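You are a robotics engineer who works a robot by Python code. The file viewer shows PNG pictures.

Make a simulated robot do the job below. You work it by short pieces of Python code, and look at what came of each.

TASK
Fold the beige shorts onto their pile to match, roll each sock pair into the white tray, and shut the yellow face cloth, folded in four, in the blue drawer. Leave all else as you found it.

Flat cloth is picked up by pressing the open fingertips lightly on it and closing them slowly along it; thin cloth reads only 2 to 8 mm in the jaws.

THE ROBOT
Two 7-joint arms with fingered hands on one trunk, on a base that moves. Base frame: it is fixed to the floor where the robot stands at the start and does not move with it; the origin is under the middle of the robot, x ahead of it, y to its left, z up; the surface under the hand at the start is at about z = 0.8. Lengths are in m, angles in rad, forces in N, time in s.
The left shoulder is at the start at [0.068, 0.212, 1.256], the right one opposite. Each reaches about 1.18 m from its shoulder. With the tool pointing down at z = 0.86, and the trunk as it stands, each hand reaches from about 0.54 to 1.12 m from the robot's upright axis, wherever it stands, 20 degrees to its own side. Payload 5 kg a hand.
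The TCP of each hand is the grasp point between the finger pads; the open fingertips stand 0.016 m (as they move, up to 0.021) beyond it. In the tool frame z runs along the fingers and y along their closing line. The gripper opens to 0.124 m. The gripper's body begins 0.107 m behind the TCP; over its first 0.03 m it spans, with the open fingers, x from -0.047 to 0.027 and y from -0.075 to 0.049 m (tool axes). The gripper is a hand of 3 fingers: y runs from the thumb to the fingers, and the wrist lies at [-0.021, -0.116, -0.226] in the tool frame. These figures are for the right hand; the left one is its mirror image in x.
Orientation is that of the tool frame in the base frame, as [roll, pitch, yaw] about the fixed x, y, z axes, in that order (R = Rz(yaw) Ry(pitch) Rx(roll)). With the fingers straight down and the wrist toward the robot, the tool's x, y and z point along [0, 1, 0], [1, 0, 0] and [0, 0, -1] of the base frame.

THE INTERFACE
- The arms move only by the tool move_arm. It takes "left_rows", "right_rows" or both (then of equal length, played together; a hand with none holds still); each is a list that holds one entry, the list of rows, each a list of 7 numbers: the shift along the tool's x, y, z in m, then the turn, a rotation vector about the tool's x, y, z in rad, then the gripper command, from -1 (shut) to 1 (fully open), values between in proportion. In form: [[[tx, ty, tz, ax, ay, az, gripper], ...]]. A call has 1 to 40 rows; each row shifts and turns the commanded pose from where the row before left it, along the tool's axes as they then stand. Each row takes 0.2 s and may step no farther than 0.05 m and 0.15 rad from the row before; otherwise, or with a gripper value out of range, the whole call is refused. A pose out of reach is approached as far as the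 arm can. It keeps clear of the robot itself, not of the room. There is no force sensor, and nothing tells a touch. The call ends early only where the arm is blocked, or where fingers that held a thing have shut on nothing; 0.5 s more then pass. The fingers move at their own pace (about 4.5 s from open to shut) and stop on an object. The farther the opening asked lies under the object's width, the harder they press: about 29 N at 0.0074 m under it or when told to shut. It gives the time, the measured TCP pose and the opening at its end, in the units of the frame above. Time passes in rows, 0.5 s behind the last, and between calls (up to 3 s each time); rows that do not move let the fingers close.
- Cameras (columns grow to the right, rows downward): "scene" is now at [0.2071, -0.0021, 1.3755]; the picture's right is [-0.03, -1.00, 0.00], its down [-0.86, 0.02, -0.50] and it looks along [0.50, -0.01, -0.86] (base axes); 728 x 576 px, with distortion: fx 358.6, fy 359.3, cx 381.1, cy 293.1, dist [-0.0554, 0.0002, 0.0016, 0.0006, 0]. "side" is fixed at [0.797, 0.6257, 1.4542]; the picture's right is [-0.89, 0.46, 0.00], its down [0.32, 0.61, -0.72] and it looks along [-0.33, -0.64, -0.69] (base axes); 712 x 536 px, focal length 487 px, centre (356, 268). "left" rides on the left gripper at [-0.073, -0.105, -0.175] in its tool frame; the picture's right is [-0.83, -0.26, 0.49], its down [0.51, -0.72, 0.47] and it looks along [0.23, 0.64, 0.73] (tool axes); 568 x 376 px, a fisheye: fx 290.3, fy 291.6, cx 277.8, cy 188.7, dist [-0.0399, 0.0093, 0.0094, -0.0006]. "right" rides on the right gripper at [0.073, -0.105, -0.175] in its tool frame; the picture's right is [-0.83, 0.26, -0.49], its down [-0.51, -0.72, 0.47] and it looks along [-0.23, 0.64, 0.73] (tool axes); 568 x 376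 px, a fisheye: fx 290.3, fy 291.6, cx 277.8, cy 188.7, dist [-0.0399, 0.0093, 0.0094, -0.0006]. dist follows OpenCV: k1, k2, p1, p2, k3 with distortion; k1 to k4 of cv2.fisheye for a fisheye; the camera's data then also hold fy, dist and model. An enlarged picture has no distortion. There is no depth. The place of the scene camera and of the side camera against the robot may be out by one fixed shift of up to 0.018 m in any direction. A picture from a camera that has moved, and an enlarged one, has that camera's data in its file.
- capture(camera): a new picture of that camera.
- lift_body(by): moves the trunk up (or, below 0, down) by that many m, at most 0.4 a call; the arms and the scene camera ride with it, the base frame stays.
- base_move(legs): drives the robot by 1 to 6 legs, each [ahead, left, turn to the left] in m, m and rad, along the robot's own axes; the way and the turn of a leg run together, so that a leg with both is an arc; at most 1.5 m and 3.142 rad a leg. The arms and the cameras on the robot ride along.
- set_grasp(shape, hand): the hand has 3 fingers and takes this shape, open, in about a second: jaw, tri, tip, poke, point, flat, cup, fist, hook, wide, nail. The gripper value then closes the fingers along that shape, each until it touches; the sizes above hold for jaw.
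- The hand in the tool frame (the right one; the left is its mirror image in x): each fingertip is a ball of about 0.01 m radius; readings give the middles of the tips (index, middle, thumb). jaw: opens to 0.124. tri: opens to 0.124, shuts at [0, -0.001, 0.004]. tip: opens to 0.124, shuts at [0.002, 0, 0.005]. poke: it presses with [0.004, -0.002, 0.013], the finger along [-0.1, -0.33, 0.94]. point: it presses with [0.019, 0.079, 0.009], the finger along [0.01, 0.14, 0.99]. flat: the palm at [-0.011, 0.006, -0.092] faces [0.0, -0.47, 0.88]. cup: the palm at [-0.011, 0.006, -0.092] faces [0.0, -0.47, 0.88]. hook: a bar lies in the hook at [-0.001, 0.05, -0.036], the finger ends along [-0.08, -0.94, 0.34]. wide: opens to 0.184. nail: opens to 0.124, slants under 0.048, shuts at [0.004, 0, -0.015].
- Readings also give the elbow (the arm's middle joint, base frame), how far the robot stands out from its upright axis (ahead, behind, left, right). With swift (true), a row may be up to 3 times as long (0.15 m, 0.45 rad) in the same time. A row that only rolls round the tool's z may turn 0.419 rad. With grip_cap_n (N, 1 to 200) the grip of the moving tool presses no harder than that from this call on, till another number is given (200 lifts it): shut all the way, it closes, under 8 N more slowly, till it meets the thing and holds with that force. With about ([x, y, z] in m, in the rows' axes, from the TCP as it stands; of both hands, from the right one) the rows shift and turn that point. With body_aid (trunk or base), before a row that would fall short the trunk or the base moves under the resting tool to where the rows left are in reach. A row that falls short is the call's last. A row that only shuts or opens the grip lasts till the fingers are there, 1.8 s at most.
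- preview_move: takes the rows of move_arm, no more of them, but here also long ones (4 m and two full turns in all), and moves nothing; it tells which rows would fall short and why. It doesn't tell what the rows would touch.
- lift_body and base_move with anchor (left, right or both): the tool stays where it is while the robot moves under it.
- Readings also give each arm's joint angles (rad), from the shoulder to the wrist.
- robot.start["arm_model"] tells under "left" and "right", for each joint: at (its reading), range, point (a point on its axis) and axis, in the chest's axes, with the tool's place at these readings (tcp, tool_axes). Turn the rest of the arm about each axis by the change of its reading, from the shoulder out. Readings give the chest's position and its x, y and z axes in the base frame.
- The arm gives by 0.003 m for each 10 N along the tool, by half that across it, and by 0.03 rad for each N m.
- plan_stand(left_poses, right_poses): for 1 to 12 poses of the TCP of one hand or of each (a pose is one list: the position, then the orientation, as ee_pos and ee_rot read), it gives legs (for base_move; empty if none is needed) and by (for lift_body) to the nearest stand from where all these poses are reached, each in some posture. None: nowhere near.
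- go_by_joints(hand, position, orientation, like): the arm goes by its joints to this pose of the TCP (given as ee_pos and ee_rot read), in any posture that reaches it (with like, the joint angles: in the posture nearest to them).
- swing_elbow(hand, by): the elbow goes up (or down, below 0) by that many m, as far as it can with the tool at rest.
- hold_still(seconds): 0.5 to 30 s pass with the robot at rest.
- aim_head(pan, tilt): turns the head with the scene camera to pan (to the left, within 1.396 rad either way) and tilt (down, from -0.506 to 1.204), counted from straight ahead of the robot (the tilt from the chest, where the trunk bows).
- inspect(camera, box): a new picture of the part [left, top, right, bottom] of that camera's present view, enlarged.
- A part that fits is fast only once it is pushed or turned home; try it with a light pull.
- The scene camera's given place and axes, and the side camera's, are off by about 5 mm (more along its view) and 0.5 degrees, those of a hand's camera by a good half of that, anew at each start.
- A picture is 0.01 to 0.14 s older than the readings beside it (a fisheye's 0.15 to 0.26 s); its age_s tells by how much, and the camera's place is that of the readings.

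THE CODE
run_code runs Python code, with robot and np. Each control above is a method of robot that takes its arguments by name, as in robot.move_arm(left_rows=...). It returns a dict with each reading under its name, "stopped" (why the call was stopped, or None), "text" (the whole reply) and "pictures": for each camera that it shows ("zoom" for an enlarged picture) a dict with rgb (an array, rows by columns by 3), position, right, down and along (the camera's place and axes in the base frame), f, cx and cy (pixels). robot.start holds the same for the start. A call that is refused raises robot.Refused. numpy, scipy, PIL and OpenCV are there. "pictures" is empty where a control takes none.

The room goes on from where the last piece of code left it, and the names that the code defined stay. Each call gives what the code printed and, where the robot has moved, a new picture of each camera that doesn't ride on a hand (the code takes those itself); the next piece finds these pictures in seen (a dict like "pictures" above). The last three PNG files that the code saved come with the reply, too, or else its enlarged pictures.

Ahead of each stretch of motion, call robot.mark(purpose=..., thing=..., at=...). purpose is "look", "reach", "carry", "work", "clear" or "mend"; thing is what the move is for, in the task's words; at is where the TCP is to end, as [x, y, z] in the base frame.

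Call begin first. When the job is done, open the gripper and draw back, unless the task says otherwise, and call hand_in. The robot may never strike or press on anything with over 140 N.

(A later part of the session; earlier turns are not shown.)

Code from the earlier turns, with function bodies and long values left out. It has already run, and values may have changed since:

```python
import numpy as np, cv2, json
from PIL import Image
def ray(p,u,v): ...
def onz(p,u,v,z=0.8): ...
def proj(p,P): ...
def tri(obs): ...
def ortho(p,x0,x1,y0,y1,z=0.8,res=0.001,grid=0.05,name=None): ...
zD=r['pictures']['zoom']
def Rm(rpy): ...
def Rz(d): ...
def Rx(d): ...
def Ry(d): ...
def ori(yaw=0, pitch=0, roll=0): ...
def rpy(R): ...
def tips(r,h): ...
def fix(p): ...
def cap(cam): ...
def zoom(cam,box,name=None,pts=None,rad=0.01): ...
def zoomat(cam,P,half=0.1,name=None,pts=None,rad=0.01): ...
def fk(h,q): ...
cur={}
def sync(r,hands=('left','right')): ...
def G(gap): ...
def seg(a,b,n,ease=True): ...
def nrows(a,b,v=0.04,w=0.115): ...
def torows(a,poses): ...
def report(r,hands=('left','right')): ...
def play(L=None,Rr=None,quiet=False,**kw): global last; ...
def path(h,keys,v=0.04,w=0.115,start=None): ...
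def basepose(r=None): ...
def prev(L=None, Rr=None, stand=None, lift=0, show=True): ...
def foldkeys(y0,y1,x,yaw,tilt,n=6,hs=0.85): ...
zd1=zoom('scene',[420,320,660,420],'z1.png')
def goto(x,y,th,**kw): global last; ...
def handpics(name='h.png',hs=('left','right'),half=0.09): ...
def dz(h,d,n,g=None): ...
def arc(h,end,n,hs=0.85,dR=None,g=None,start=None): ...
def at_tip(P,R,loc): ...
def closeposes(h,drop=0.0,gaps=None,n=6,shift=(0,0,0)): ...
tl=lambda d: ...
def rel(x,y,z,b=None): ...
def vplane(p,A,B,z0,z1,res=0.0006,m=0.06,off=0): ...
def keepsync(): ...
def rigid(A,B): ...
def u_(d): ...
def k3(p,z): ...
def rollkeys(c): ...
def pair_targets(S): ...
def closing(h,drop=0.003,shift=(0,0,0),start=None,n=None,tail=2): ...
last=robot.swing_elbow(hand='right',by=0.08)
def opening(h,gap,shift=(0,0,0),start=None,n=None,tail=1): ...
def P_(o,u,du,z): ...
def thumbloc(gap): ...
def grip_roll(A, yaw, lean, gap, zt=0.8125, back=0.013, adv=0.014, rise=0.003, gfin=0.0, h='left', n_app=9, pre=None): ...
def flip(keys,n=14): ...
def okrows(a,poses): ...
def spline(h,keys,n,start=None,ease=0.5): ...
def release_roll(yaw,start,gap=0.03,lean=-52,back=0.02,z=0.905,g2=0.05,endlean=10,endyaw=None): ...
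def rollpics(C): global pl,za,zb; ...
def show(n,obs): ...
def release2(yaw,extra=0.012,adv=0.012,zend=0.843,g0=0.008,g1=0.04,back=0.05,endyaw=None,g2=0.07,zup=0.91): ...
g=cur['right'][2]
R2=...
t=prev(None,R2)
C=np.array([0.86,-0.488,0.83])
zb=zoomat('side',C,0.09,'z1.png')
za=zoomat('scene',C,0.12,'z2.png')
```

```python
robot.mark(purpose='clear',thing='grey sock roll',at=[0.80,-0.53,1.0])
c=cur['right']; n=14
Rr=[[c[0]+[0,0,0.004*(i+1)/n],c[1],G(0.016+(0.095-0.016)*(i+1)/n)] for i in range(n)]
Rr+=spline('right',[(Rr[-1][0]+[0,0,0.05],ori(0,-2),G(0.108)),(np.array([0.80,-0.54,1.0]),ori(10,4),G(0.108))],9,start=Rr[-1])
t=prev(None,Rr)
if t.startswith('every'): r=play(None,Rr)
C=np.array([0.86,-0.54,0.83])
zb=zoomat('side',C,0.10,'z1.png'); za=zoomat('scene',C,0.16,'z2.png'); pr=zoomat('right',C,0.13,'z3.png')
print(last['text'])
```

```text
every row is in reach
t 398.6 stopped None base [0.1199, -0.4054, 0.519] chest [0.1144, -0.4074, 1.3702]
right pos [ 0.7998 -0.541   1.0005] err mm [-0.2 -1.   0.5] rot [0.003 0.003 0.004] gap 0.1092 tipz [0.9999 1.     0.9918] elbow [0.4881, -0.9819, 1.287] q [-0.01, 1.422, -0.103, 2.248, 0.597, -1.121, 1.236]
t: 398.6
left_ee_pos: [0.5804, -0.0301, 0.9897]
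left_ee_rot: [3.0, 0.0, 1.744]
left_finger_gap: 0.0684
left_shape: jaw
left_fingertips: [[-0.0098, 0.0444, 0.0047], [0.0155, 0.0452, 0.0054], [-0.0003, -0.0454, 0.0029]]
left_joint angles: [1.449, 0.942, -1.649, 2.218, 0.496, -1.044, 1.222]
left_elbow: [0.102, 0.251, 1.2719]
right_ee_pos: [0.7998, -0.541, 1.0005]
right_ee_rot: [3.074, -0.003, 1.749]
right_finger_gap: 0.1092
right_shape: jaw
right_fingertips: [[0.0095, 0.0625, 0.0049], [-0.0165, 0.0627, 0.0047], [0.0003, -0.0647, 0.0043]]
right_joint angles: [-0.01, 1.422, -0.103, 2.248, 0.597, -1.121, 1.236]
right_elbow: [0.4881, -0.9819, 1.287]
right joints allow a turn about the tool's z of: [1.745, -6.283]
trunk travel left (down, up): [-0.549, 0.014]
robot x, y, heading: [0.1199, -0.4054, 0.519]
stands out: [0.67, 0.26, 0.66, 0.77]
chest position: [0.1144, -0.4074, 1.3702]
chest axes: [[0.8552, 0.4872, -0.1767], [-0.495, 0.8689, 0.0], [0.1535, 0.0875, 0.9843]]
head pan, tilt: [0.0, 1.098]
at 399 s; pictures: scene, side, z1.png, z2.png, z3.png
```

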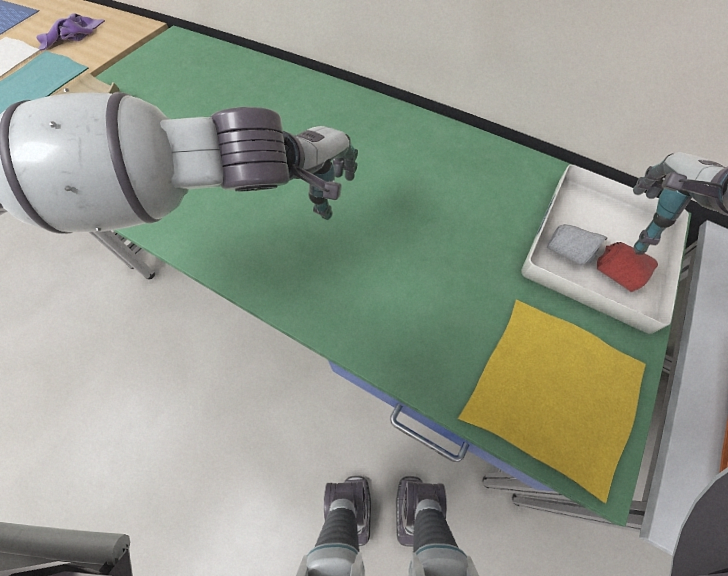

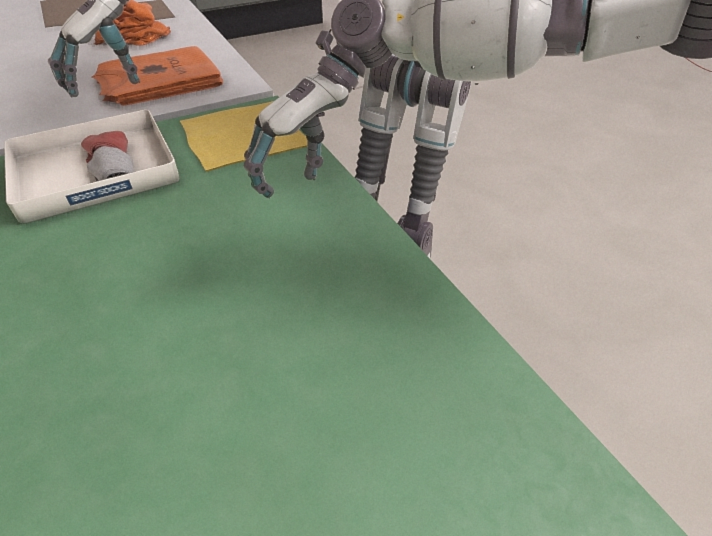

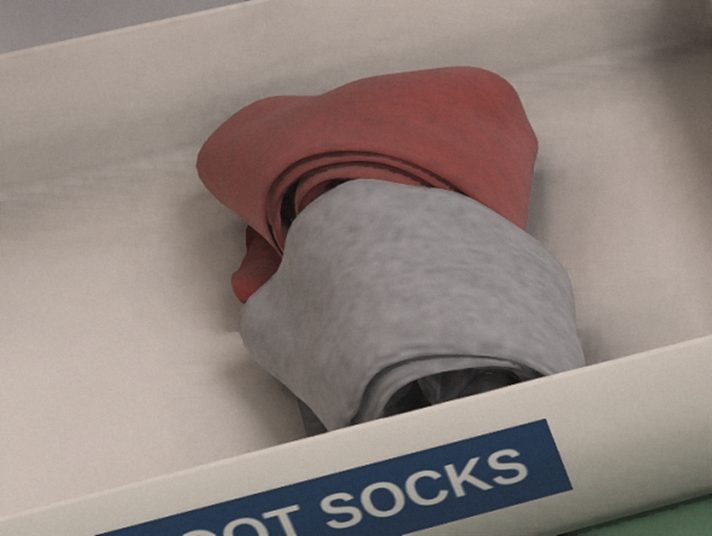

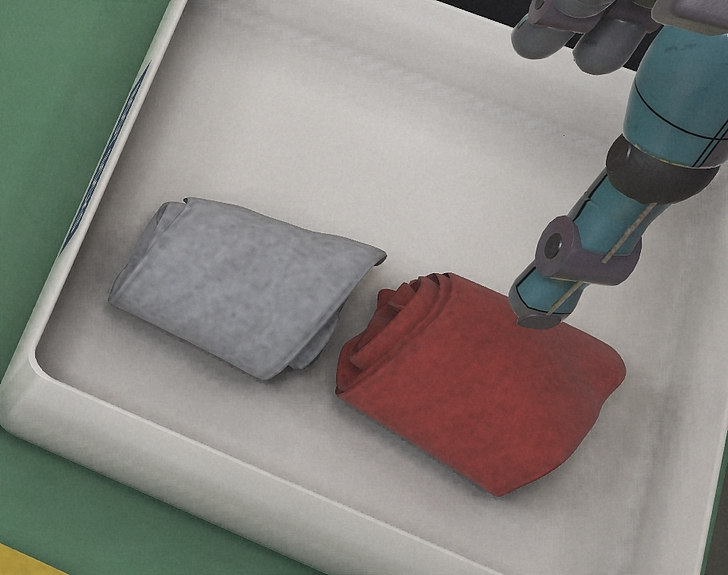

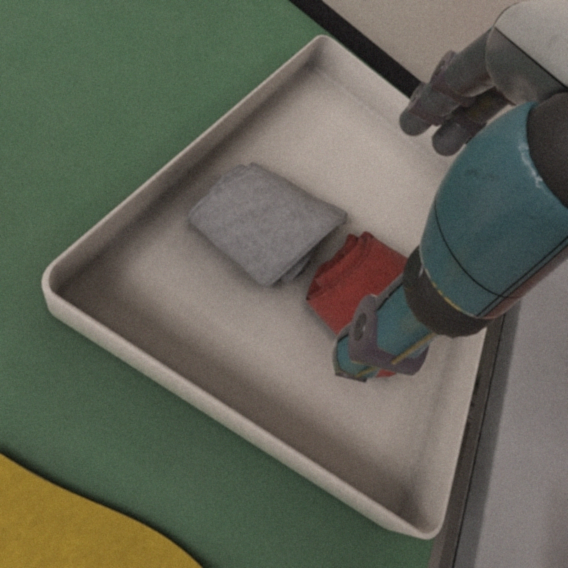

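```python
hA=zoom('scene',[320,340,560,530],'z1.png')
cA=zoom('scene',[430,280,690,520],'z2.png')
hB=zoom('side',[330,0,712,288],'z3.png')
for n in ['s1','zd1','s4','pR','zD']:
    if n in globals(): print(n,globals()[n]['position'],globals()[n]['rgb'].shape,globals()[n]['f'])
```

```text
s1 [0.1223 0.011  1.4851] (576, 728, 3) 358.6
zd1 [0.1223 0.011  1.4851] (575, 728, 3) 1036.5
s4 [ 0.2224 -0.3349  1.486 ] (576, 728, 3) 358.6
pR [ 0.1852 -0.0471  1.3712] (576, 728, 3) 358.6
zD [ 0.1852 -0.0471  1.3712] (575, 728, 3) 1064.9
at 399 s; pictures: z1.png, z2.png, z3.png
```

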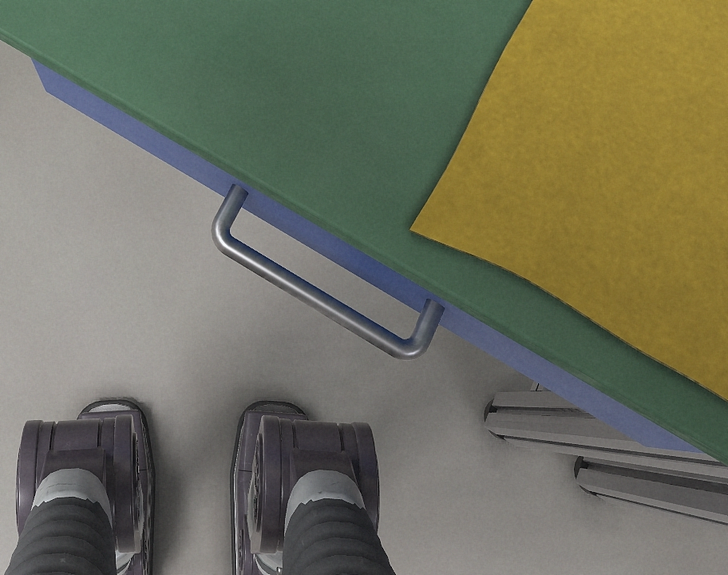

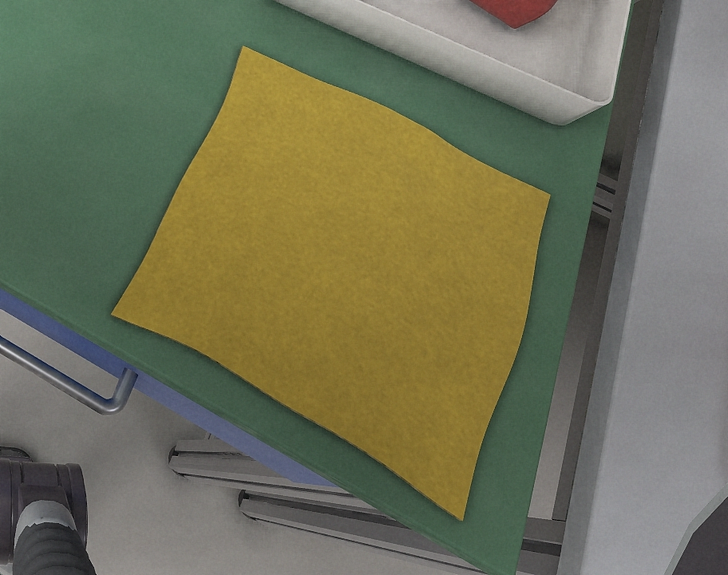

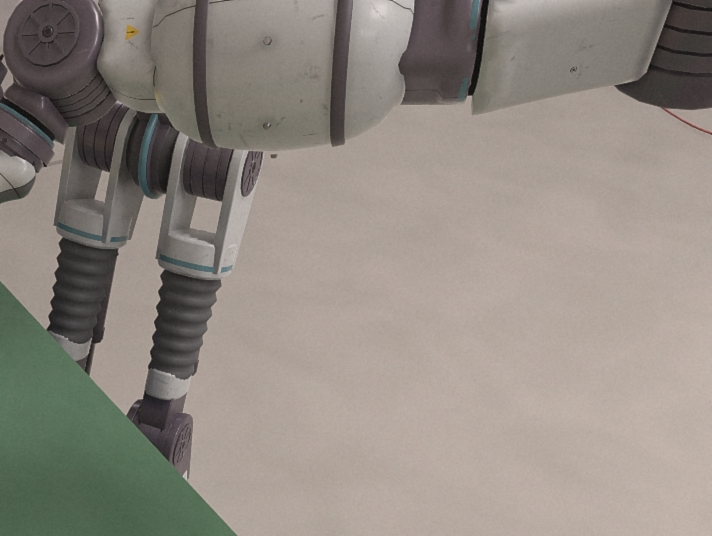

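```python
Image.fromarray(zd1['rgb']).save('z1.png'); Image.fromarray(zD['rgb']).save('z2.png')
for nm,(u_px,v_px) in dict(FL=(243,46),FR=(550,196),NR=(463,520),NL=(111,315),midL=(178,185),midR=(521,355),midF=(400,112),midN=(285,405)).items():
    print(nm,onz(cA,u_px,v_px,0.802))
```

```text
FL [ 0.6561 -0.4207  0.802 ]
FR [ 0.65   -0.7014  0.802 ]
NR [ 0.3685 -0.693   0.802 ]
NL [ 0.3717 -0.4116  0.802 ]
midL [ 0.4995 -0.4181  0.802 ]
midR [ 0.5052 -0.7064  0.802 ]
midF [ 0.6631 -0.5678  0.802 ]
midN [ 0.3777 -0.5555  0.802 ]
at 399 s; pictures: z1.png, z2.png
```

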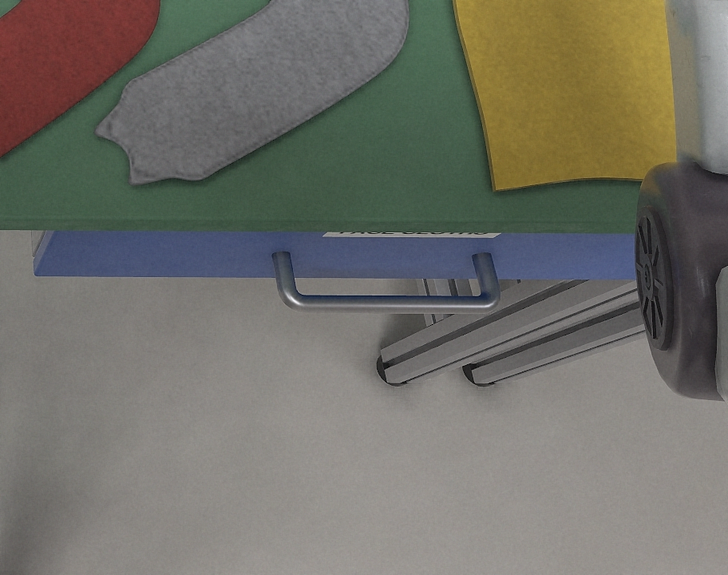

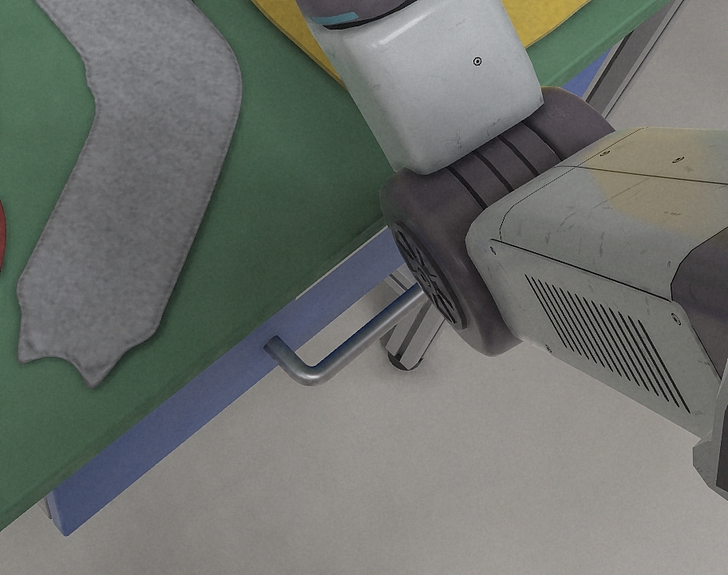

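```python
print('post L',tri([(hA,239,190),(zd1,281,257),(zD,271,343)]))
print('post R',tri([(hA,435,305),(zd1,482,258)]))
print('bend L',tri([(hA,224,240),(zd1,292,299),(zD,309,375)]))
print('bend R',tri([(hA,411,348),(zd1,488,298)]))
print('front low L',tri([(hA,46,92),(zd1,35,275),(zD,65,536)]))
print('cloth NL',tri([(hA,411,231),(zd1,495,189)]))
print('foot',tri([(hA,487,415),(zd1,379,365)]))
print(robot.start['arm_model']['left'].keys() if hasattr(robot.start['arm_model']['left'],'keys') else robot.start['arm_model']['left'])
print(robot.start['arm_model']['left'])
```

```text
post L (array([ 0.3558, -0.3033,  0.692 ]), [0.003634749701893989, 0.006433316696794376, 0.006763367424421887])
post R (array([ 0.3593, -0.4631,  0.6755]), [0.0023622362944478153, 0.0023622362944477966])
bend L (array([ 0.3228, -0.3097,  0.6842]), [0.0013366696930416503, 0.006580165905998121, 0.006811800088800683])
bend R (array([ 0.326 , -0.4593,  0.6761]), [0.0012611849376682439, 0.0012611849376681793])
front low L (array([ 0.3608, -0.1197,  0.6131]), [0.001986009703125259, 0.004940094672072505, 0.005893650238676337])
cloth NL (array([ 0.3716, -0.4131,  0.7987]), [0.0010776379533853021, 0.0010776379533853253])
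foot (array([ 0.3951, -0.6753,  0.0036]), [0.004150392233450959, 0.004150392233450969])
dict_keys(['at', 'range', 'point', 'axis', 'slides', 'tcp', 'tool_axes'])
{'at': [0.74805, 0.65589, -0.20036, 2.25497, 0.51871, -1.69524, 0.53809], 'range': [[-1.15192, 2.96706], [-0.40143, 2.56563], [-2.56563, 2.56563], [0.03491, 2.51327], [-2.86234, 2.86234], [-2.00713, 2.00713], [-3.00197, 3.00197]], 'point': [[0.02, 0.1279, 0.0], [0.02, 0.2117, 0.0], [0.0974, 0.2993, -0.0834], [0.3066, 0.4979, -0.2572], [0.3794, 0.4395, -0.1451], [0.4635, 0.2871, 0.0996], [0.5124, 0.2872, 0.0745]], 'axis': [[0.0, -1.0, 0.0], [0.733, 0.0, 0.6802], [-0.539, -0.6099, 0.5809], [0.2607, -0.7766, -0.5735], [-0.2801, 0.5077, -0.8148], [-0.2316, -0.8594, -0.4558], [-0.8896, -0.0025, 0.4567]], 'slides': [False, False, False, False, False, False, False], 'tcp': [0.666, 0.2663, -0.053], 'tool_axes': [[-0.0028, 1.0, -0.0001], [0.9001, 0.0026, 0.4356], [0.4356, 0.0011, -0.9001]]}
at 399 s; pictures: none, as the robot has not moved
```

```python
pd=cap('side')
for px in [(322,24),(225,38),(580,0),(665,35),(712,55)]: print(px,onz(pd,*px,0.0))
print('other table corner',onz(pd,275,92,0.8))
ST=(-0.22,-0.565,0.0)
for lift in (0,):
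    print('fold1')
    prev([((0.515,-0.452,0.9),ori(0,0)),((0.515,-0.452,0.815),ori(0,0)),((0.56,-0.452,0.97),ori(0,15)),((0.41,-0.452,0.825),ori(0,40)),((0.36,-0.44,0.85),ori(0,45)),((0.26,-0.36,0.74),ori(0,55)),((0.33,-0.36,0.675),ori(0,55)),((0.2,-0.36,0.675),ori(0,55)),((0.08,-0.36,0.675),ori(0,55))],
         [((0.515,-0.672,0.9),ori(0,0)),((0.515,-0.672,0.815),ori(0,0)),((0.56,-0.672,0.97),ori(0,15)),((0.41,-0.672,0.825),ori(0,40)),((0.36,-0.68,0.88),ori(0,40)),((0.48,-0.56,0.92),ori(90,0)),((0.48,-0.56,0.817),ori(90,0)),((0.48,-0.56,0.99),ori(90,0)),((0.24,-0.35,0.80),ori(90,15))],stand=ST)
```

```text
(322, 24) [-1.0884 -3.628   0.    ]
(225, 38) [-0.2156 -3.6833  0.    ]
(580, 0) [-3.6835 -3.0895  0.    ]
(665, 35) [-3.5628 -2.0153  0.    ]
(712, 55) [-3.4977 -1.5396  0.    ]
other table corner [ 0.3465 -0.7626  0.8   ]
fold1
every row is in reach
at 399 s; pictures: scene, side
```

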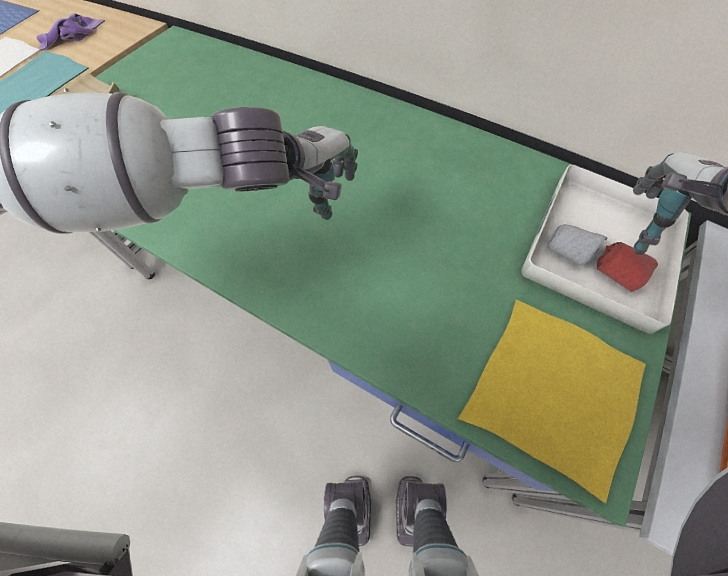

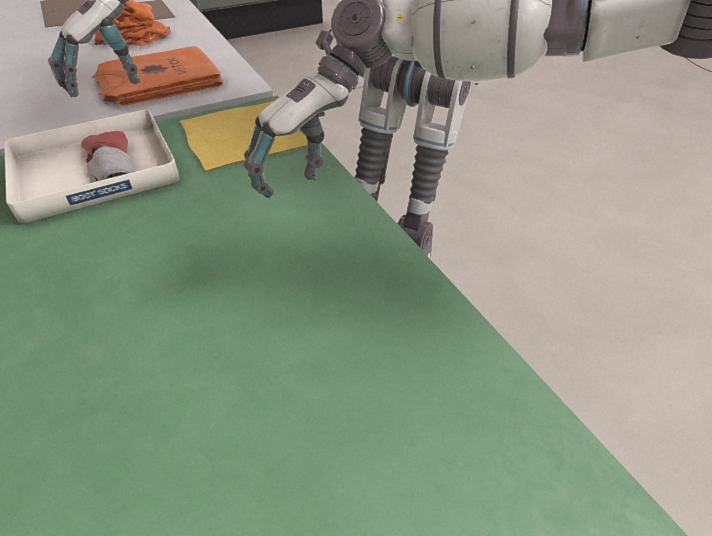

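```python
t=prev(None,[((0.48,-0.56,0.99),ori(90,0)),((0.24,-0.50,0.95),ori(90,-10)),((0.24,-0.48,0.79),ori(90,-20)),((0.24,-0.34,0.66),ori(90,-48)),((0.24,-0.30,0.68),ori(90,-48)),((0.24,-0.32,0.85),ori(90,-10))],stand=ST)
robot.mark(purpose='reach',thing='yellow face cloth',at=[0.515,-0.452,0.815])
if t.startswith('every'): r=goto(*ST)
```

```text
right hand would fall short: row 4, 5, 6 (row 4: the arm would meet the other arm; short by 0.173 m and 0.436 rad; the last pose is in reach with the trunk moved by -0.3 m; with body_aid the robot looks for a place from which the rows are in reach)
at 399 s; pictures: scene, side
```

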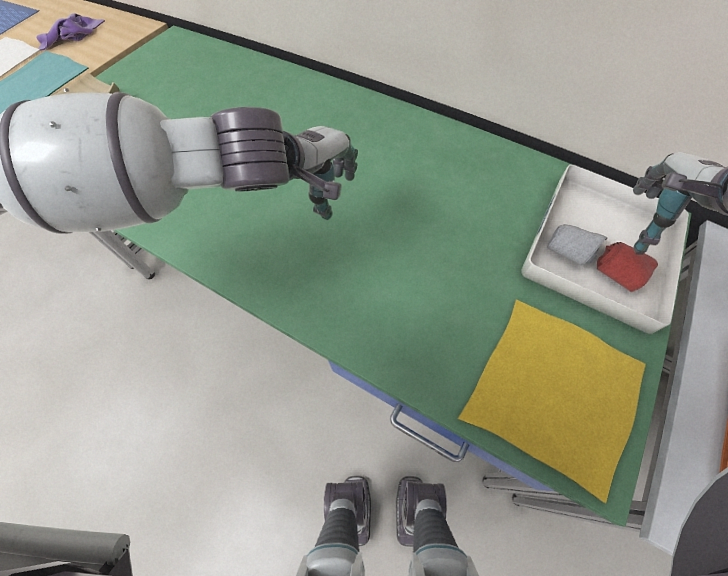

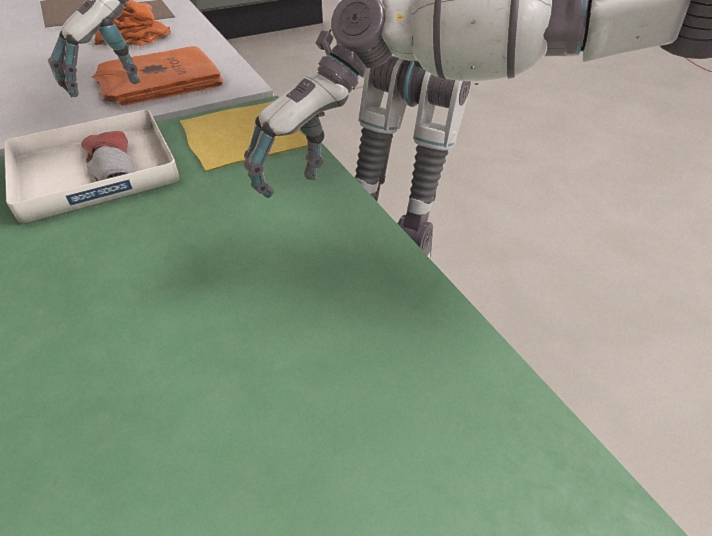

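```python
ST=(-0.22,-0.55,0.0)
Lk=[((0.36,-0.44,0.85),ori(0,45)),((0.26,-0.36,0.74),ori(0,55)),((0.33,-0.36,0.675),ori(0,55)),((0.08,-0.36,0.675),ori(0,55))]+[((0.08,-0.36,0.675),ori(0,55))]*5
Rk=[((0.36,-0.68,0.88),ori(0,40)),((0.48,-0.66,0.95),ori(60,0)),((0.48,-0.56,0.92),ori(90,0)),((0.48,-0.56,0.99),ori(90,0)),((0.24,-0.50,0.95),ori(90,-10)),((0.24,-0.48,0.79),ori(90,-20)),((0.24,-0.34,0.66),ori(90,-48)),((0.24,-0.30,0.68),ori(90,-48)),((0.24,-0.32,0.85),ori(90,-10))]
t=prev(Lk,Rk,stand=ST)
if t.startswith('every'): r=goto(*ST)
```

```text
every row is in reach
t 401.6 stopped None base [-0.2185, -0.5545, 0.007] chest [-0.2201, -0.5494, 1.3701]
left pos [ 0.3707 -0.4482  0.9889] err mm [0. 0. 0.] rot [0. 0. 0.] gap 0.0684 tipz [0.9905 0.9899 0.9796] elbow [0.0901, 0.03, 1.2719] q [1.449, 0.942, -1.649, 2.218, 0.494, -1.044, 1.222]
right pos [ 0.3126 -1.0015  1.    ] err mm [0. 0. 0.] rot [0. 0. 0.] gap 0.1092 tipz [0.9994 0.9996 0.9913] elbow [-0.1749, -1.2329, 1.286] q [-0.009, 1.421, -0.105, 2.248, 0.597, -1.121, 1.234]
at 402 s; pictures: scene, side
```

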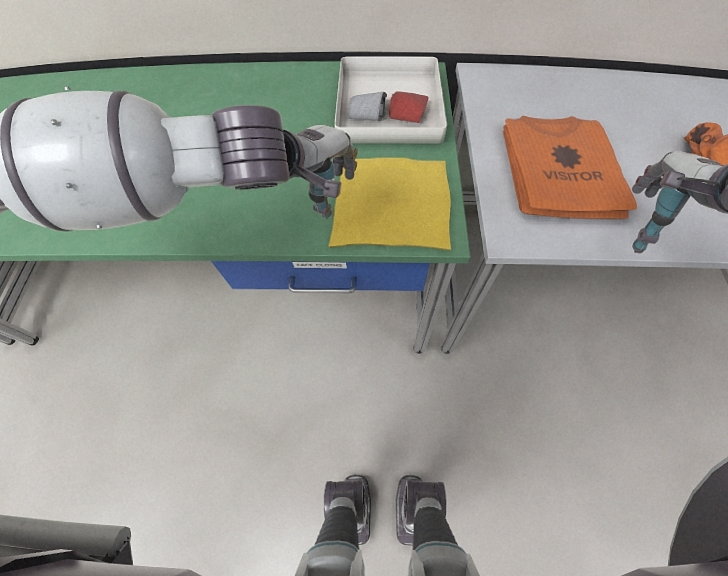

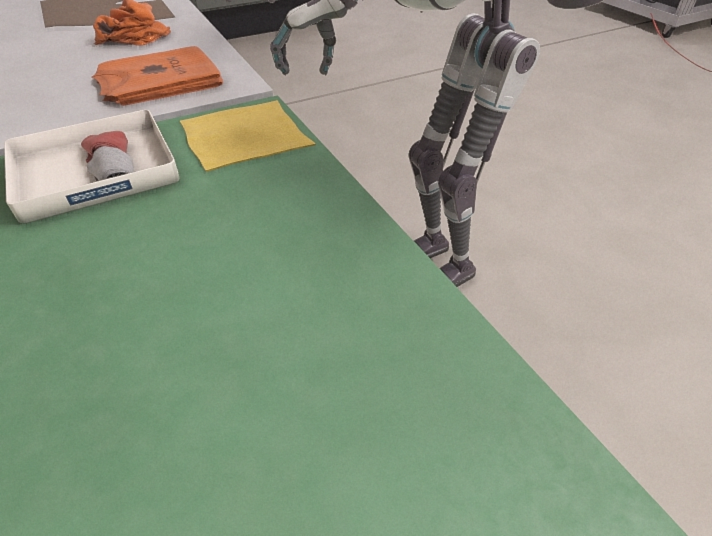

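```python
cB=zoomat('scene',(0.51,-0.56,0.8),0.2); cS=zoomat('side',(0.51,-0.56,0.8),0.16); cL=cap('left'); cR=cap('right')
Image.fromarray(np.hstack([ortho(p,0.33,0.72,-0.75,-0.37,z=0.802,res=0.0008,grid=0.02) for p in (cB,cS,cL,cR)])).save('o.png')
hC=zoom('scene',[200,220,460,330],'z1.png')
Image.fromarray(cB['rgb']).save('z2.png')
```

```text
at 402 s; pictures: o.png, z1.png, z2.png
```

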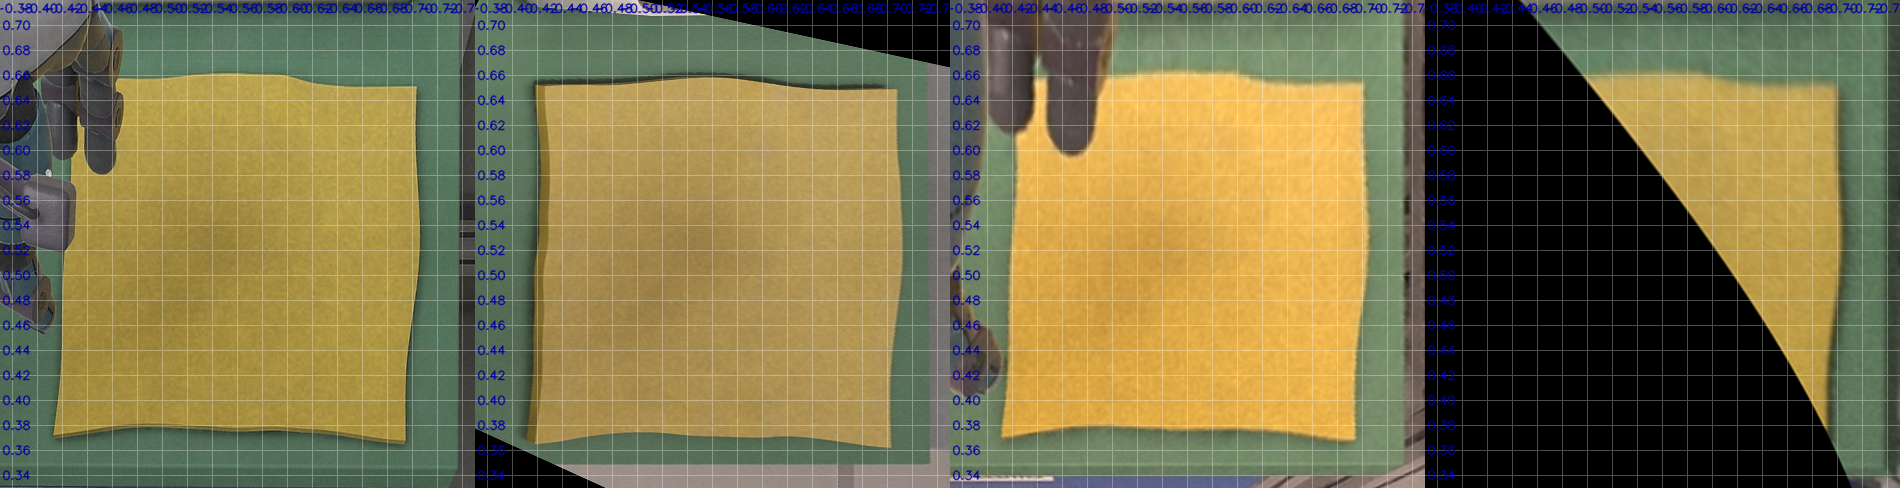

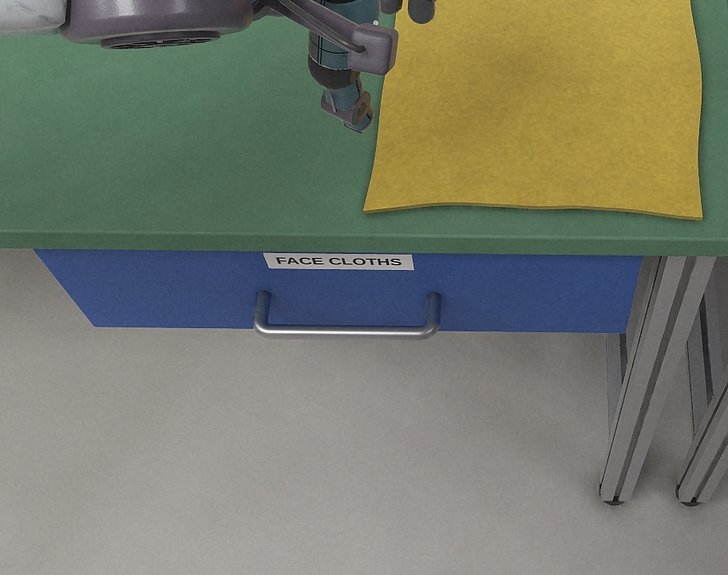

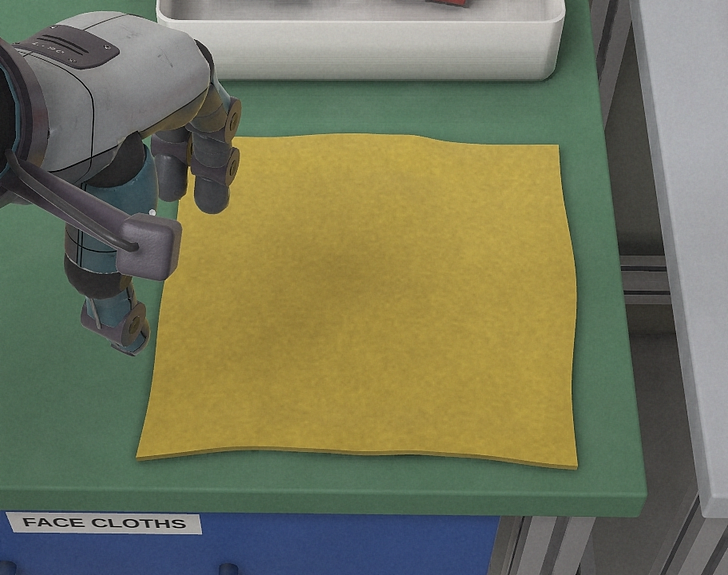

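```python
pL=np.array([0.516,-0.453,0.8165]); pR_=np.array([0.511,-0.672,0.8135]); Rf=ori(-1.5,1); g=G(0.06)
L=spline('left',[(np.array([0.47,-0.445,0.95]),ori(-6,3),g),(pL+[-0.002,0,0.04],Rf,g),(pL,Rf,g)],20)
Rr=spline('right',[(np.array([0.45,-0.76,0.96]),ori(-6,3),g),(pR_+[-0.002,-0.003,0.04],Rf,g),(pR_,Rf,g)],20)
print(len(L),len(Rr))
t=prev(L,Rr)
robot.mark(purpose='reach',thing='yellow face cloth',at=[float(x) for x in pL])
if t.startswith('every'): r=play(L,Rr)
handpics('h.png',half=0.08); zoomat('side',(0.51,-0.56,0.82),0.14,'z1.png')
```

```text
20 20
every row is in reach
t 406.1 stopped None base [-0.2185, -0.5545, 0.007] chest [-0.2221, -0.5498, 1.3702]
left pos [ 0.5155 -0.4533  0.8197] err mm [-0.5 -0.3  3.2] rot [-0.004  0.002  0.   ] gap 0.0604 tipz [0.8145 0.8164 0.815 ] elbow [0.1638, -0.0829, 1.1919] q [1.312, 0.628, -1.656, 1.616, 0.511, -0.991, 1.335]
right pos [ 0.5101 -0.6722  0.816 ] err mm [-0.9 -0.2  2.5] rot [-0.    -0.    -0.001] gap 0.0592 tipz [0.8119 0.8122 0.8103] elbow [0.0458, -0.967, 1.0109] q [0.721, 0.503, -0.792, 1.644, 0.258, -1.218, 0.813]
at 406 s; pictures: scene, side, h.png, z1.png
```

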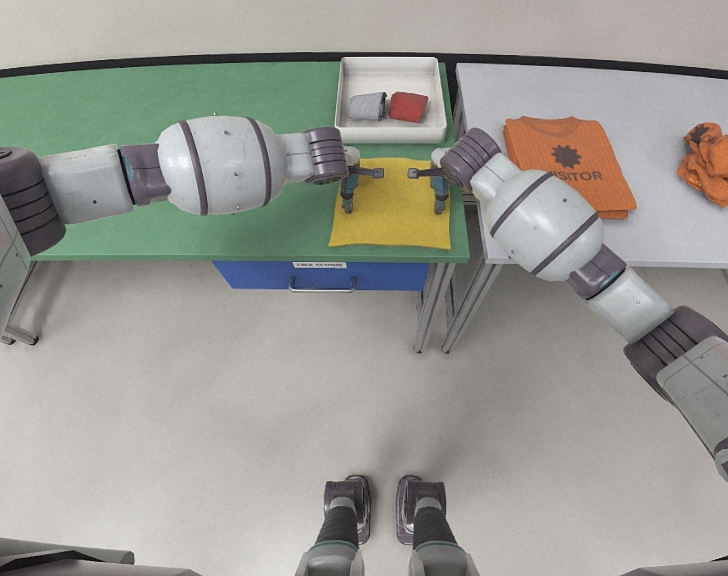

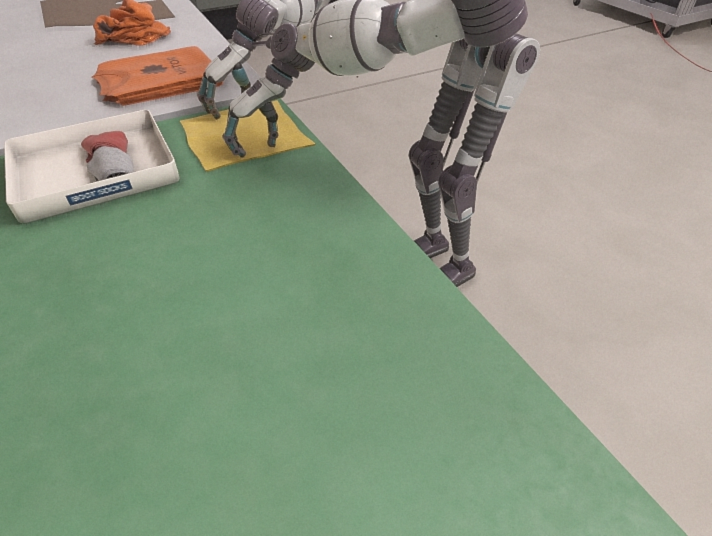

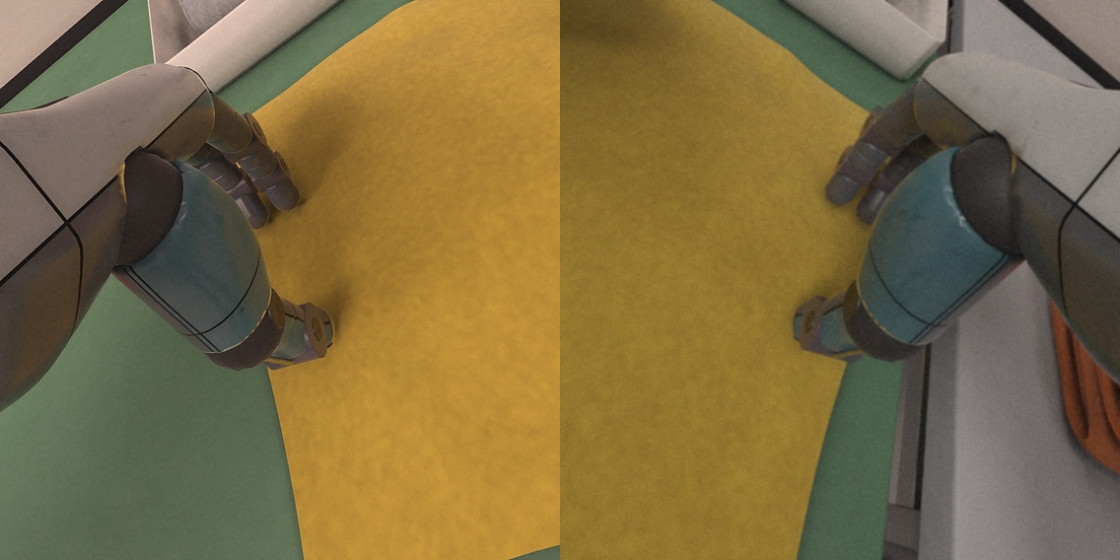

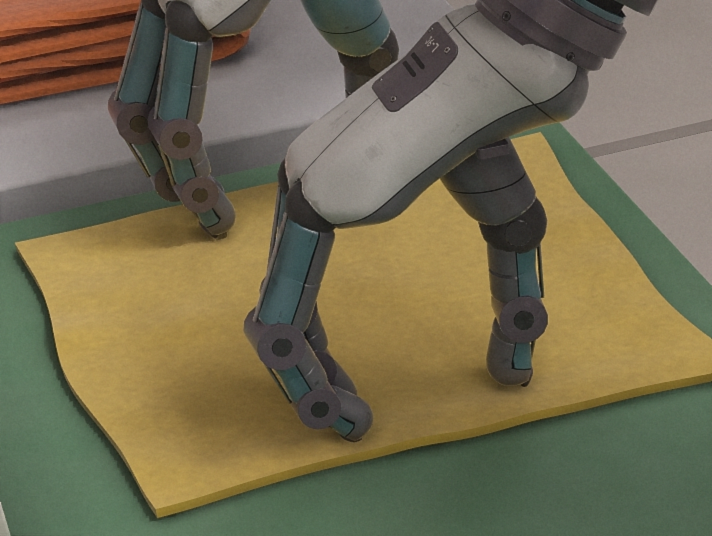

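```python
robot.mark(purpose='work',thing='fold the yellow face cloth in half',at=[0.41,-0.453,0.825])
r=play(closing('left',0.002),closing('right',0.002))
handpics('h.png',half=0.08); zoomat('side',(0.51,-0.56,0.82),0.14,'z1.png')
cB=zoomat('scene',(0.51,-0.56,0.8),0.2); cS=zoomat('side',(0.51,-0.56,0.8),0.16); cL=cap('left'); cR=cap('right')
Image.fromarray(np.hstack([ortho(p,0.33,0.72,-0.75,-0.37,z=0.802,res=0.0008,grid=0.02) for p in (cB,cS,cL,cR)])).save('o.png')
```

```text
t 410.3 stopped None base [-0.2185, -0.5545, 0.007] chest [-0.2221, -0.5497, 1.37]
left pos [ 0.516  -0.4533  0.8193] err mm [ 0.  -0.3  4.8] rot [-0.005 -0.003 -0.001] gap 0.0096 tipz [0.8148 0.8153 0.8182] elbow [0.164, -0.0821, 1.1909] q [1.309, 0.63, -1.655, 1.616, 0.503, -0.99, 1.34]
right pos [ 0.5099 -0.6718  0.8157] err mm [-1.1  0.2  4.2] rot [ 0.002 -0.001 -0.001] gap 0.0104 tipz [0.8123 0.811  0.8148] elbow [0.0461, -0.9671, 1.0101] q [0.719, 0.503, -0.791, 1.646, 0.255, -1.216, 0.815]
at 410 s; pictures: scene, side, h.png, z1.png, o.png
```

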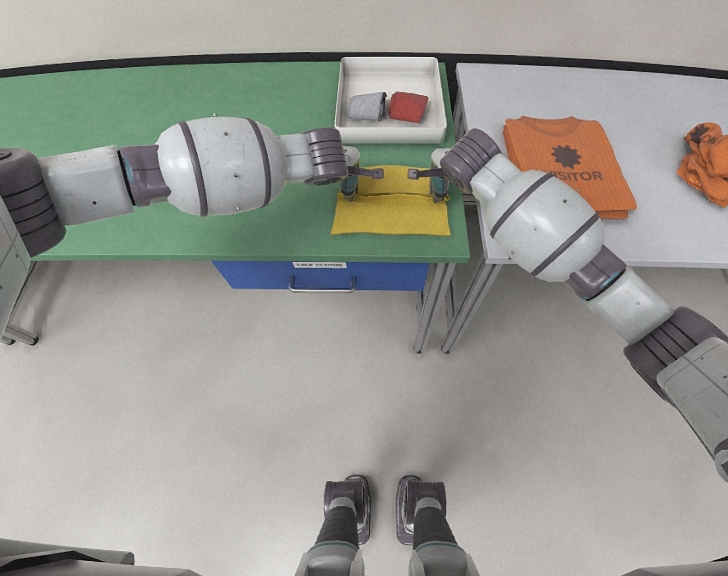

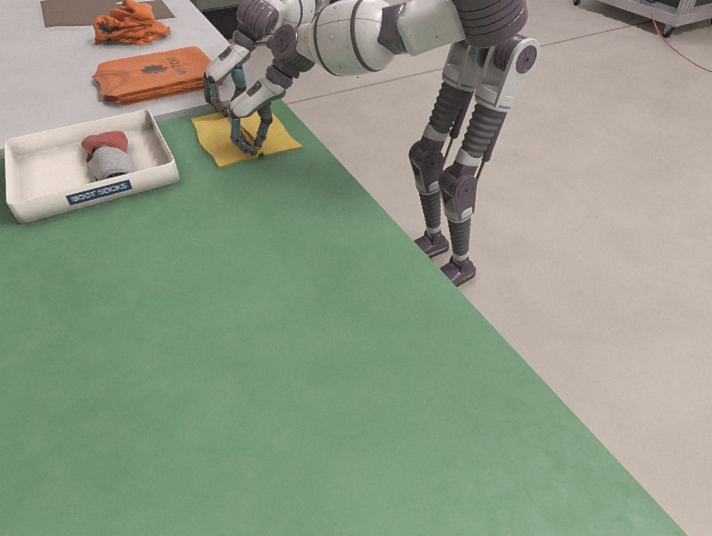

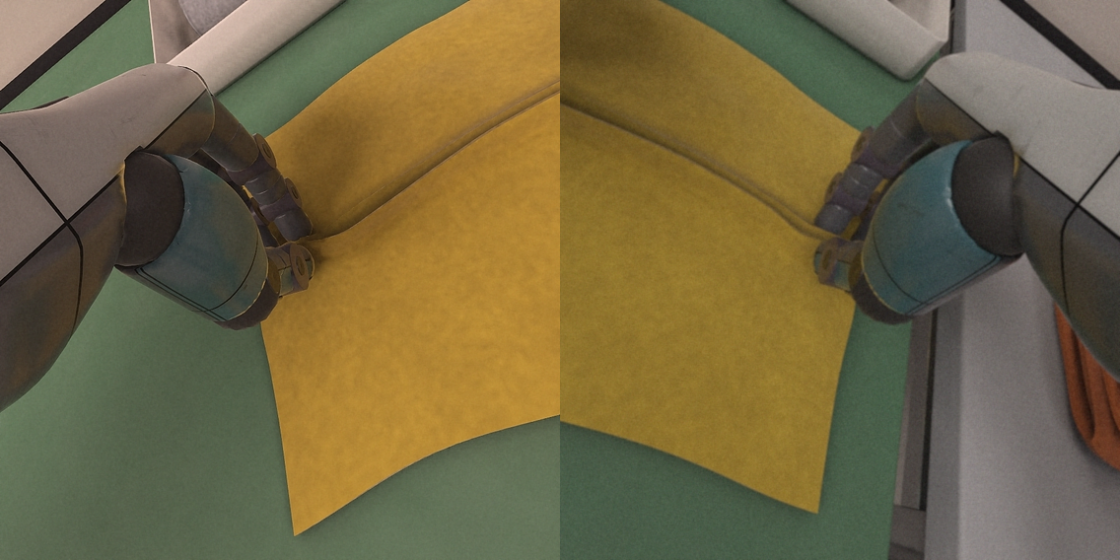

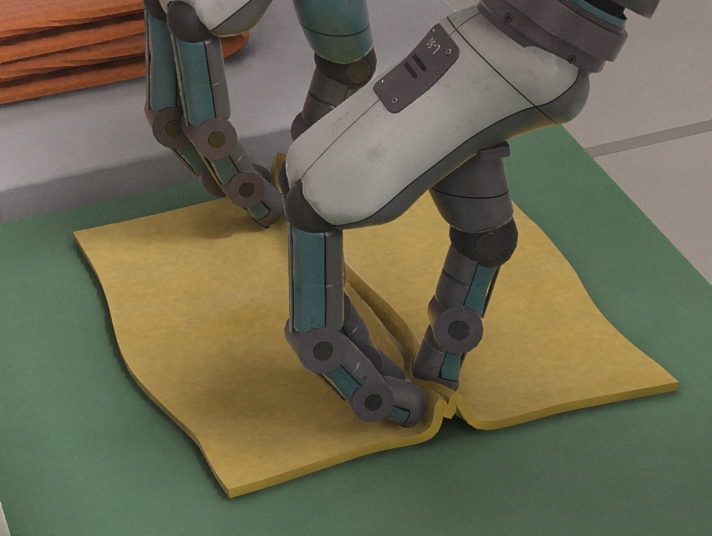

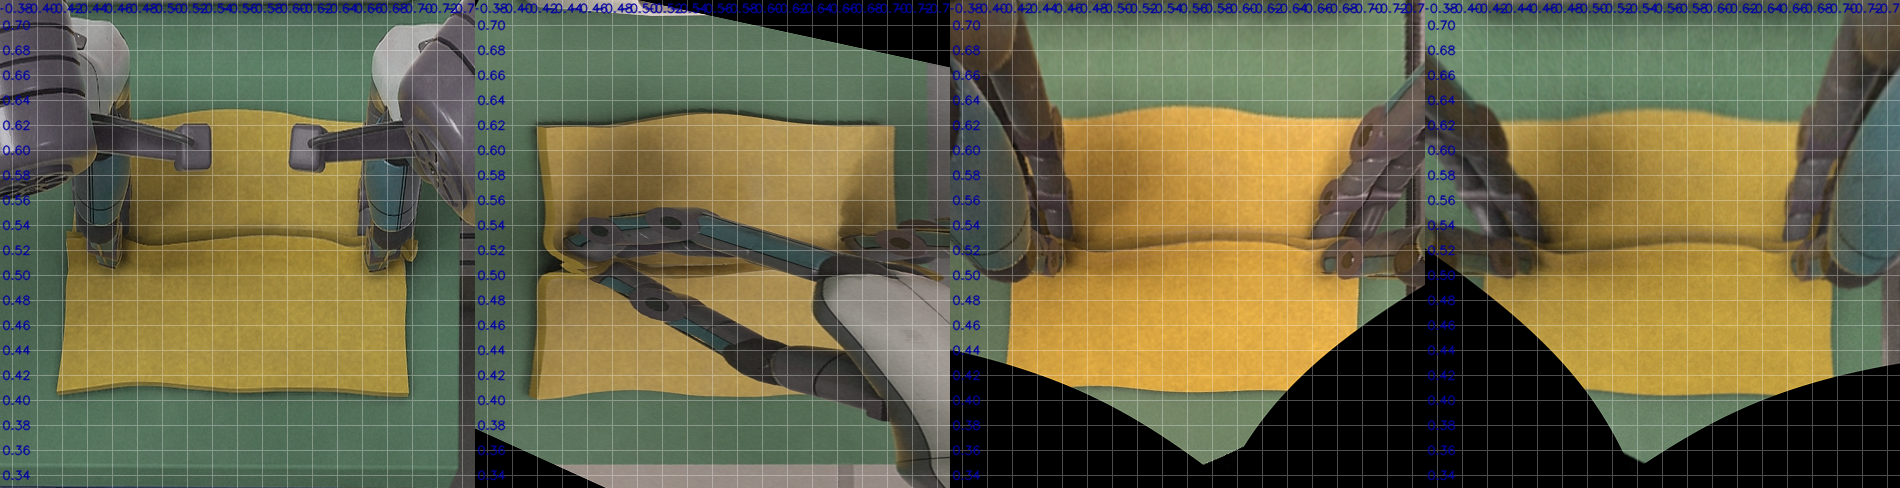

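```python
a=cur['left'][0].copy(); b=cur['right'][0].copy()
L=spline('left',[(k3(a[:2],0.86),ori(-1.5,1),-1),(k3(a[:2]+[0.012,0],0.925),ori(-1.5,5),-1),(k3(a[:2]+[0.035,0],0.945),ori(-1.5,14),-1)],14)
Rr=spline('right',[(k3(b[:2],0.857),ori(-1.5,1),-1),(k3(b[:2]+[0.012,0],0.922),ori(-1.5,5),-1),(k3(b[:2]+[0.035,0],0.942),ori(-1.5,14),-1)],14)
t=prev(L,Rr)
r=play(L,Rr)
zoomat('side',(0.54,-0.56,0.88),0.14,'z1.png'); zoomat('scene',(0.54,-0.56,0.87),0.2,'z2.png'); handpics('h.png',half=0.13)
```

```text
every row is in reach
t 413.5 stopped None base [-0.2185, -0.5545, 0.007] chest [-0.2208, -0.5496, 1.3704]
left pos [ 0.5506 -0.4535  0.9466] err mm [-0.4 -0.5  1.6] rot [-0.    -0.    -0.002] gap 0.004 tipz [0.9448 0.9443 0.9432] elbow [0.1621, -0.0558, 1.2331] q [1.401, 0.695, -1.607, 1.777, 0.358, -1.07, 1.41]
right pos [ 0.5453 -0.6713  0.9421] err mm [-0.7  0.7  0.1] rot [0.002 0.005 0.003] gap 0.0064 tipz [0.9407 0.9407 0.9393] elbow [0.0622, -0.9821, 1.0311] q [0.773, 0.534, -0.747, 1.803, 0.159, -1.244, 0.841]
at 414 s; pictures: scene, side, z1.png, z2.png, h.png
```

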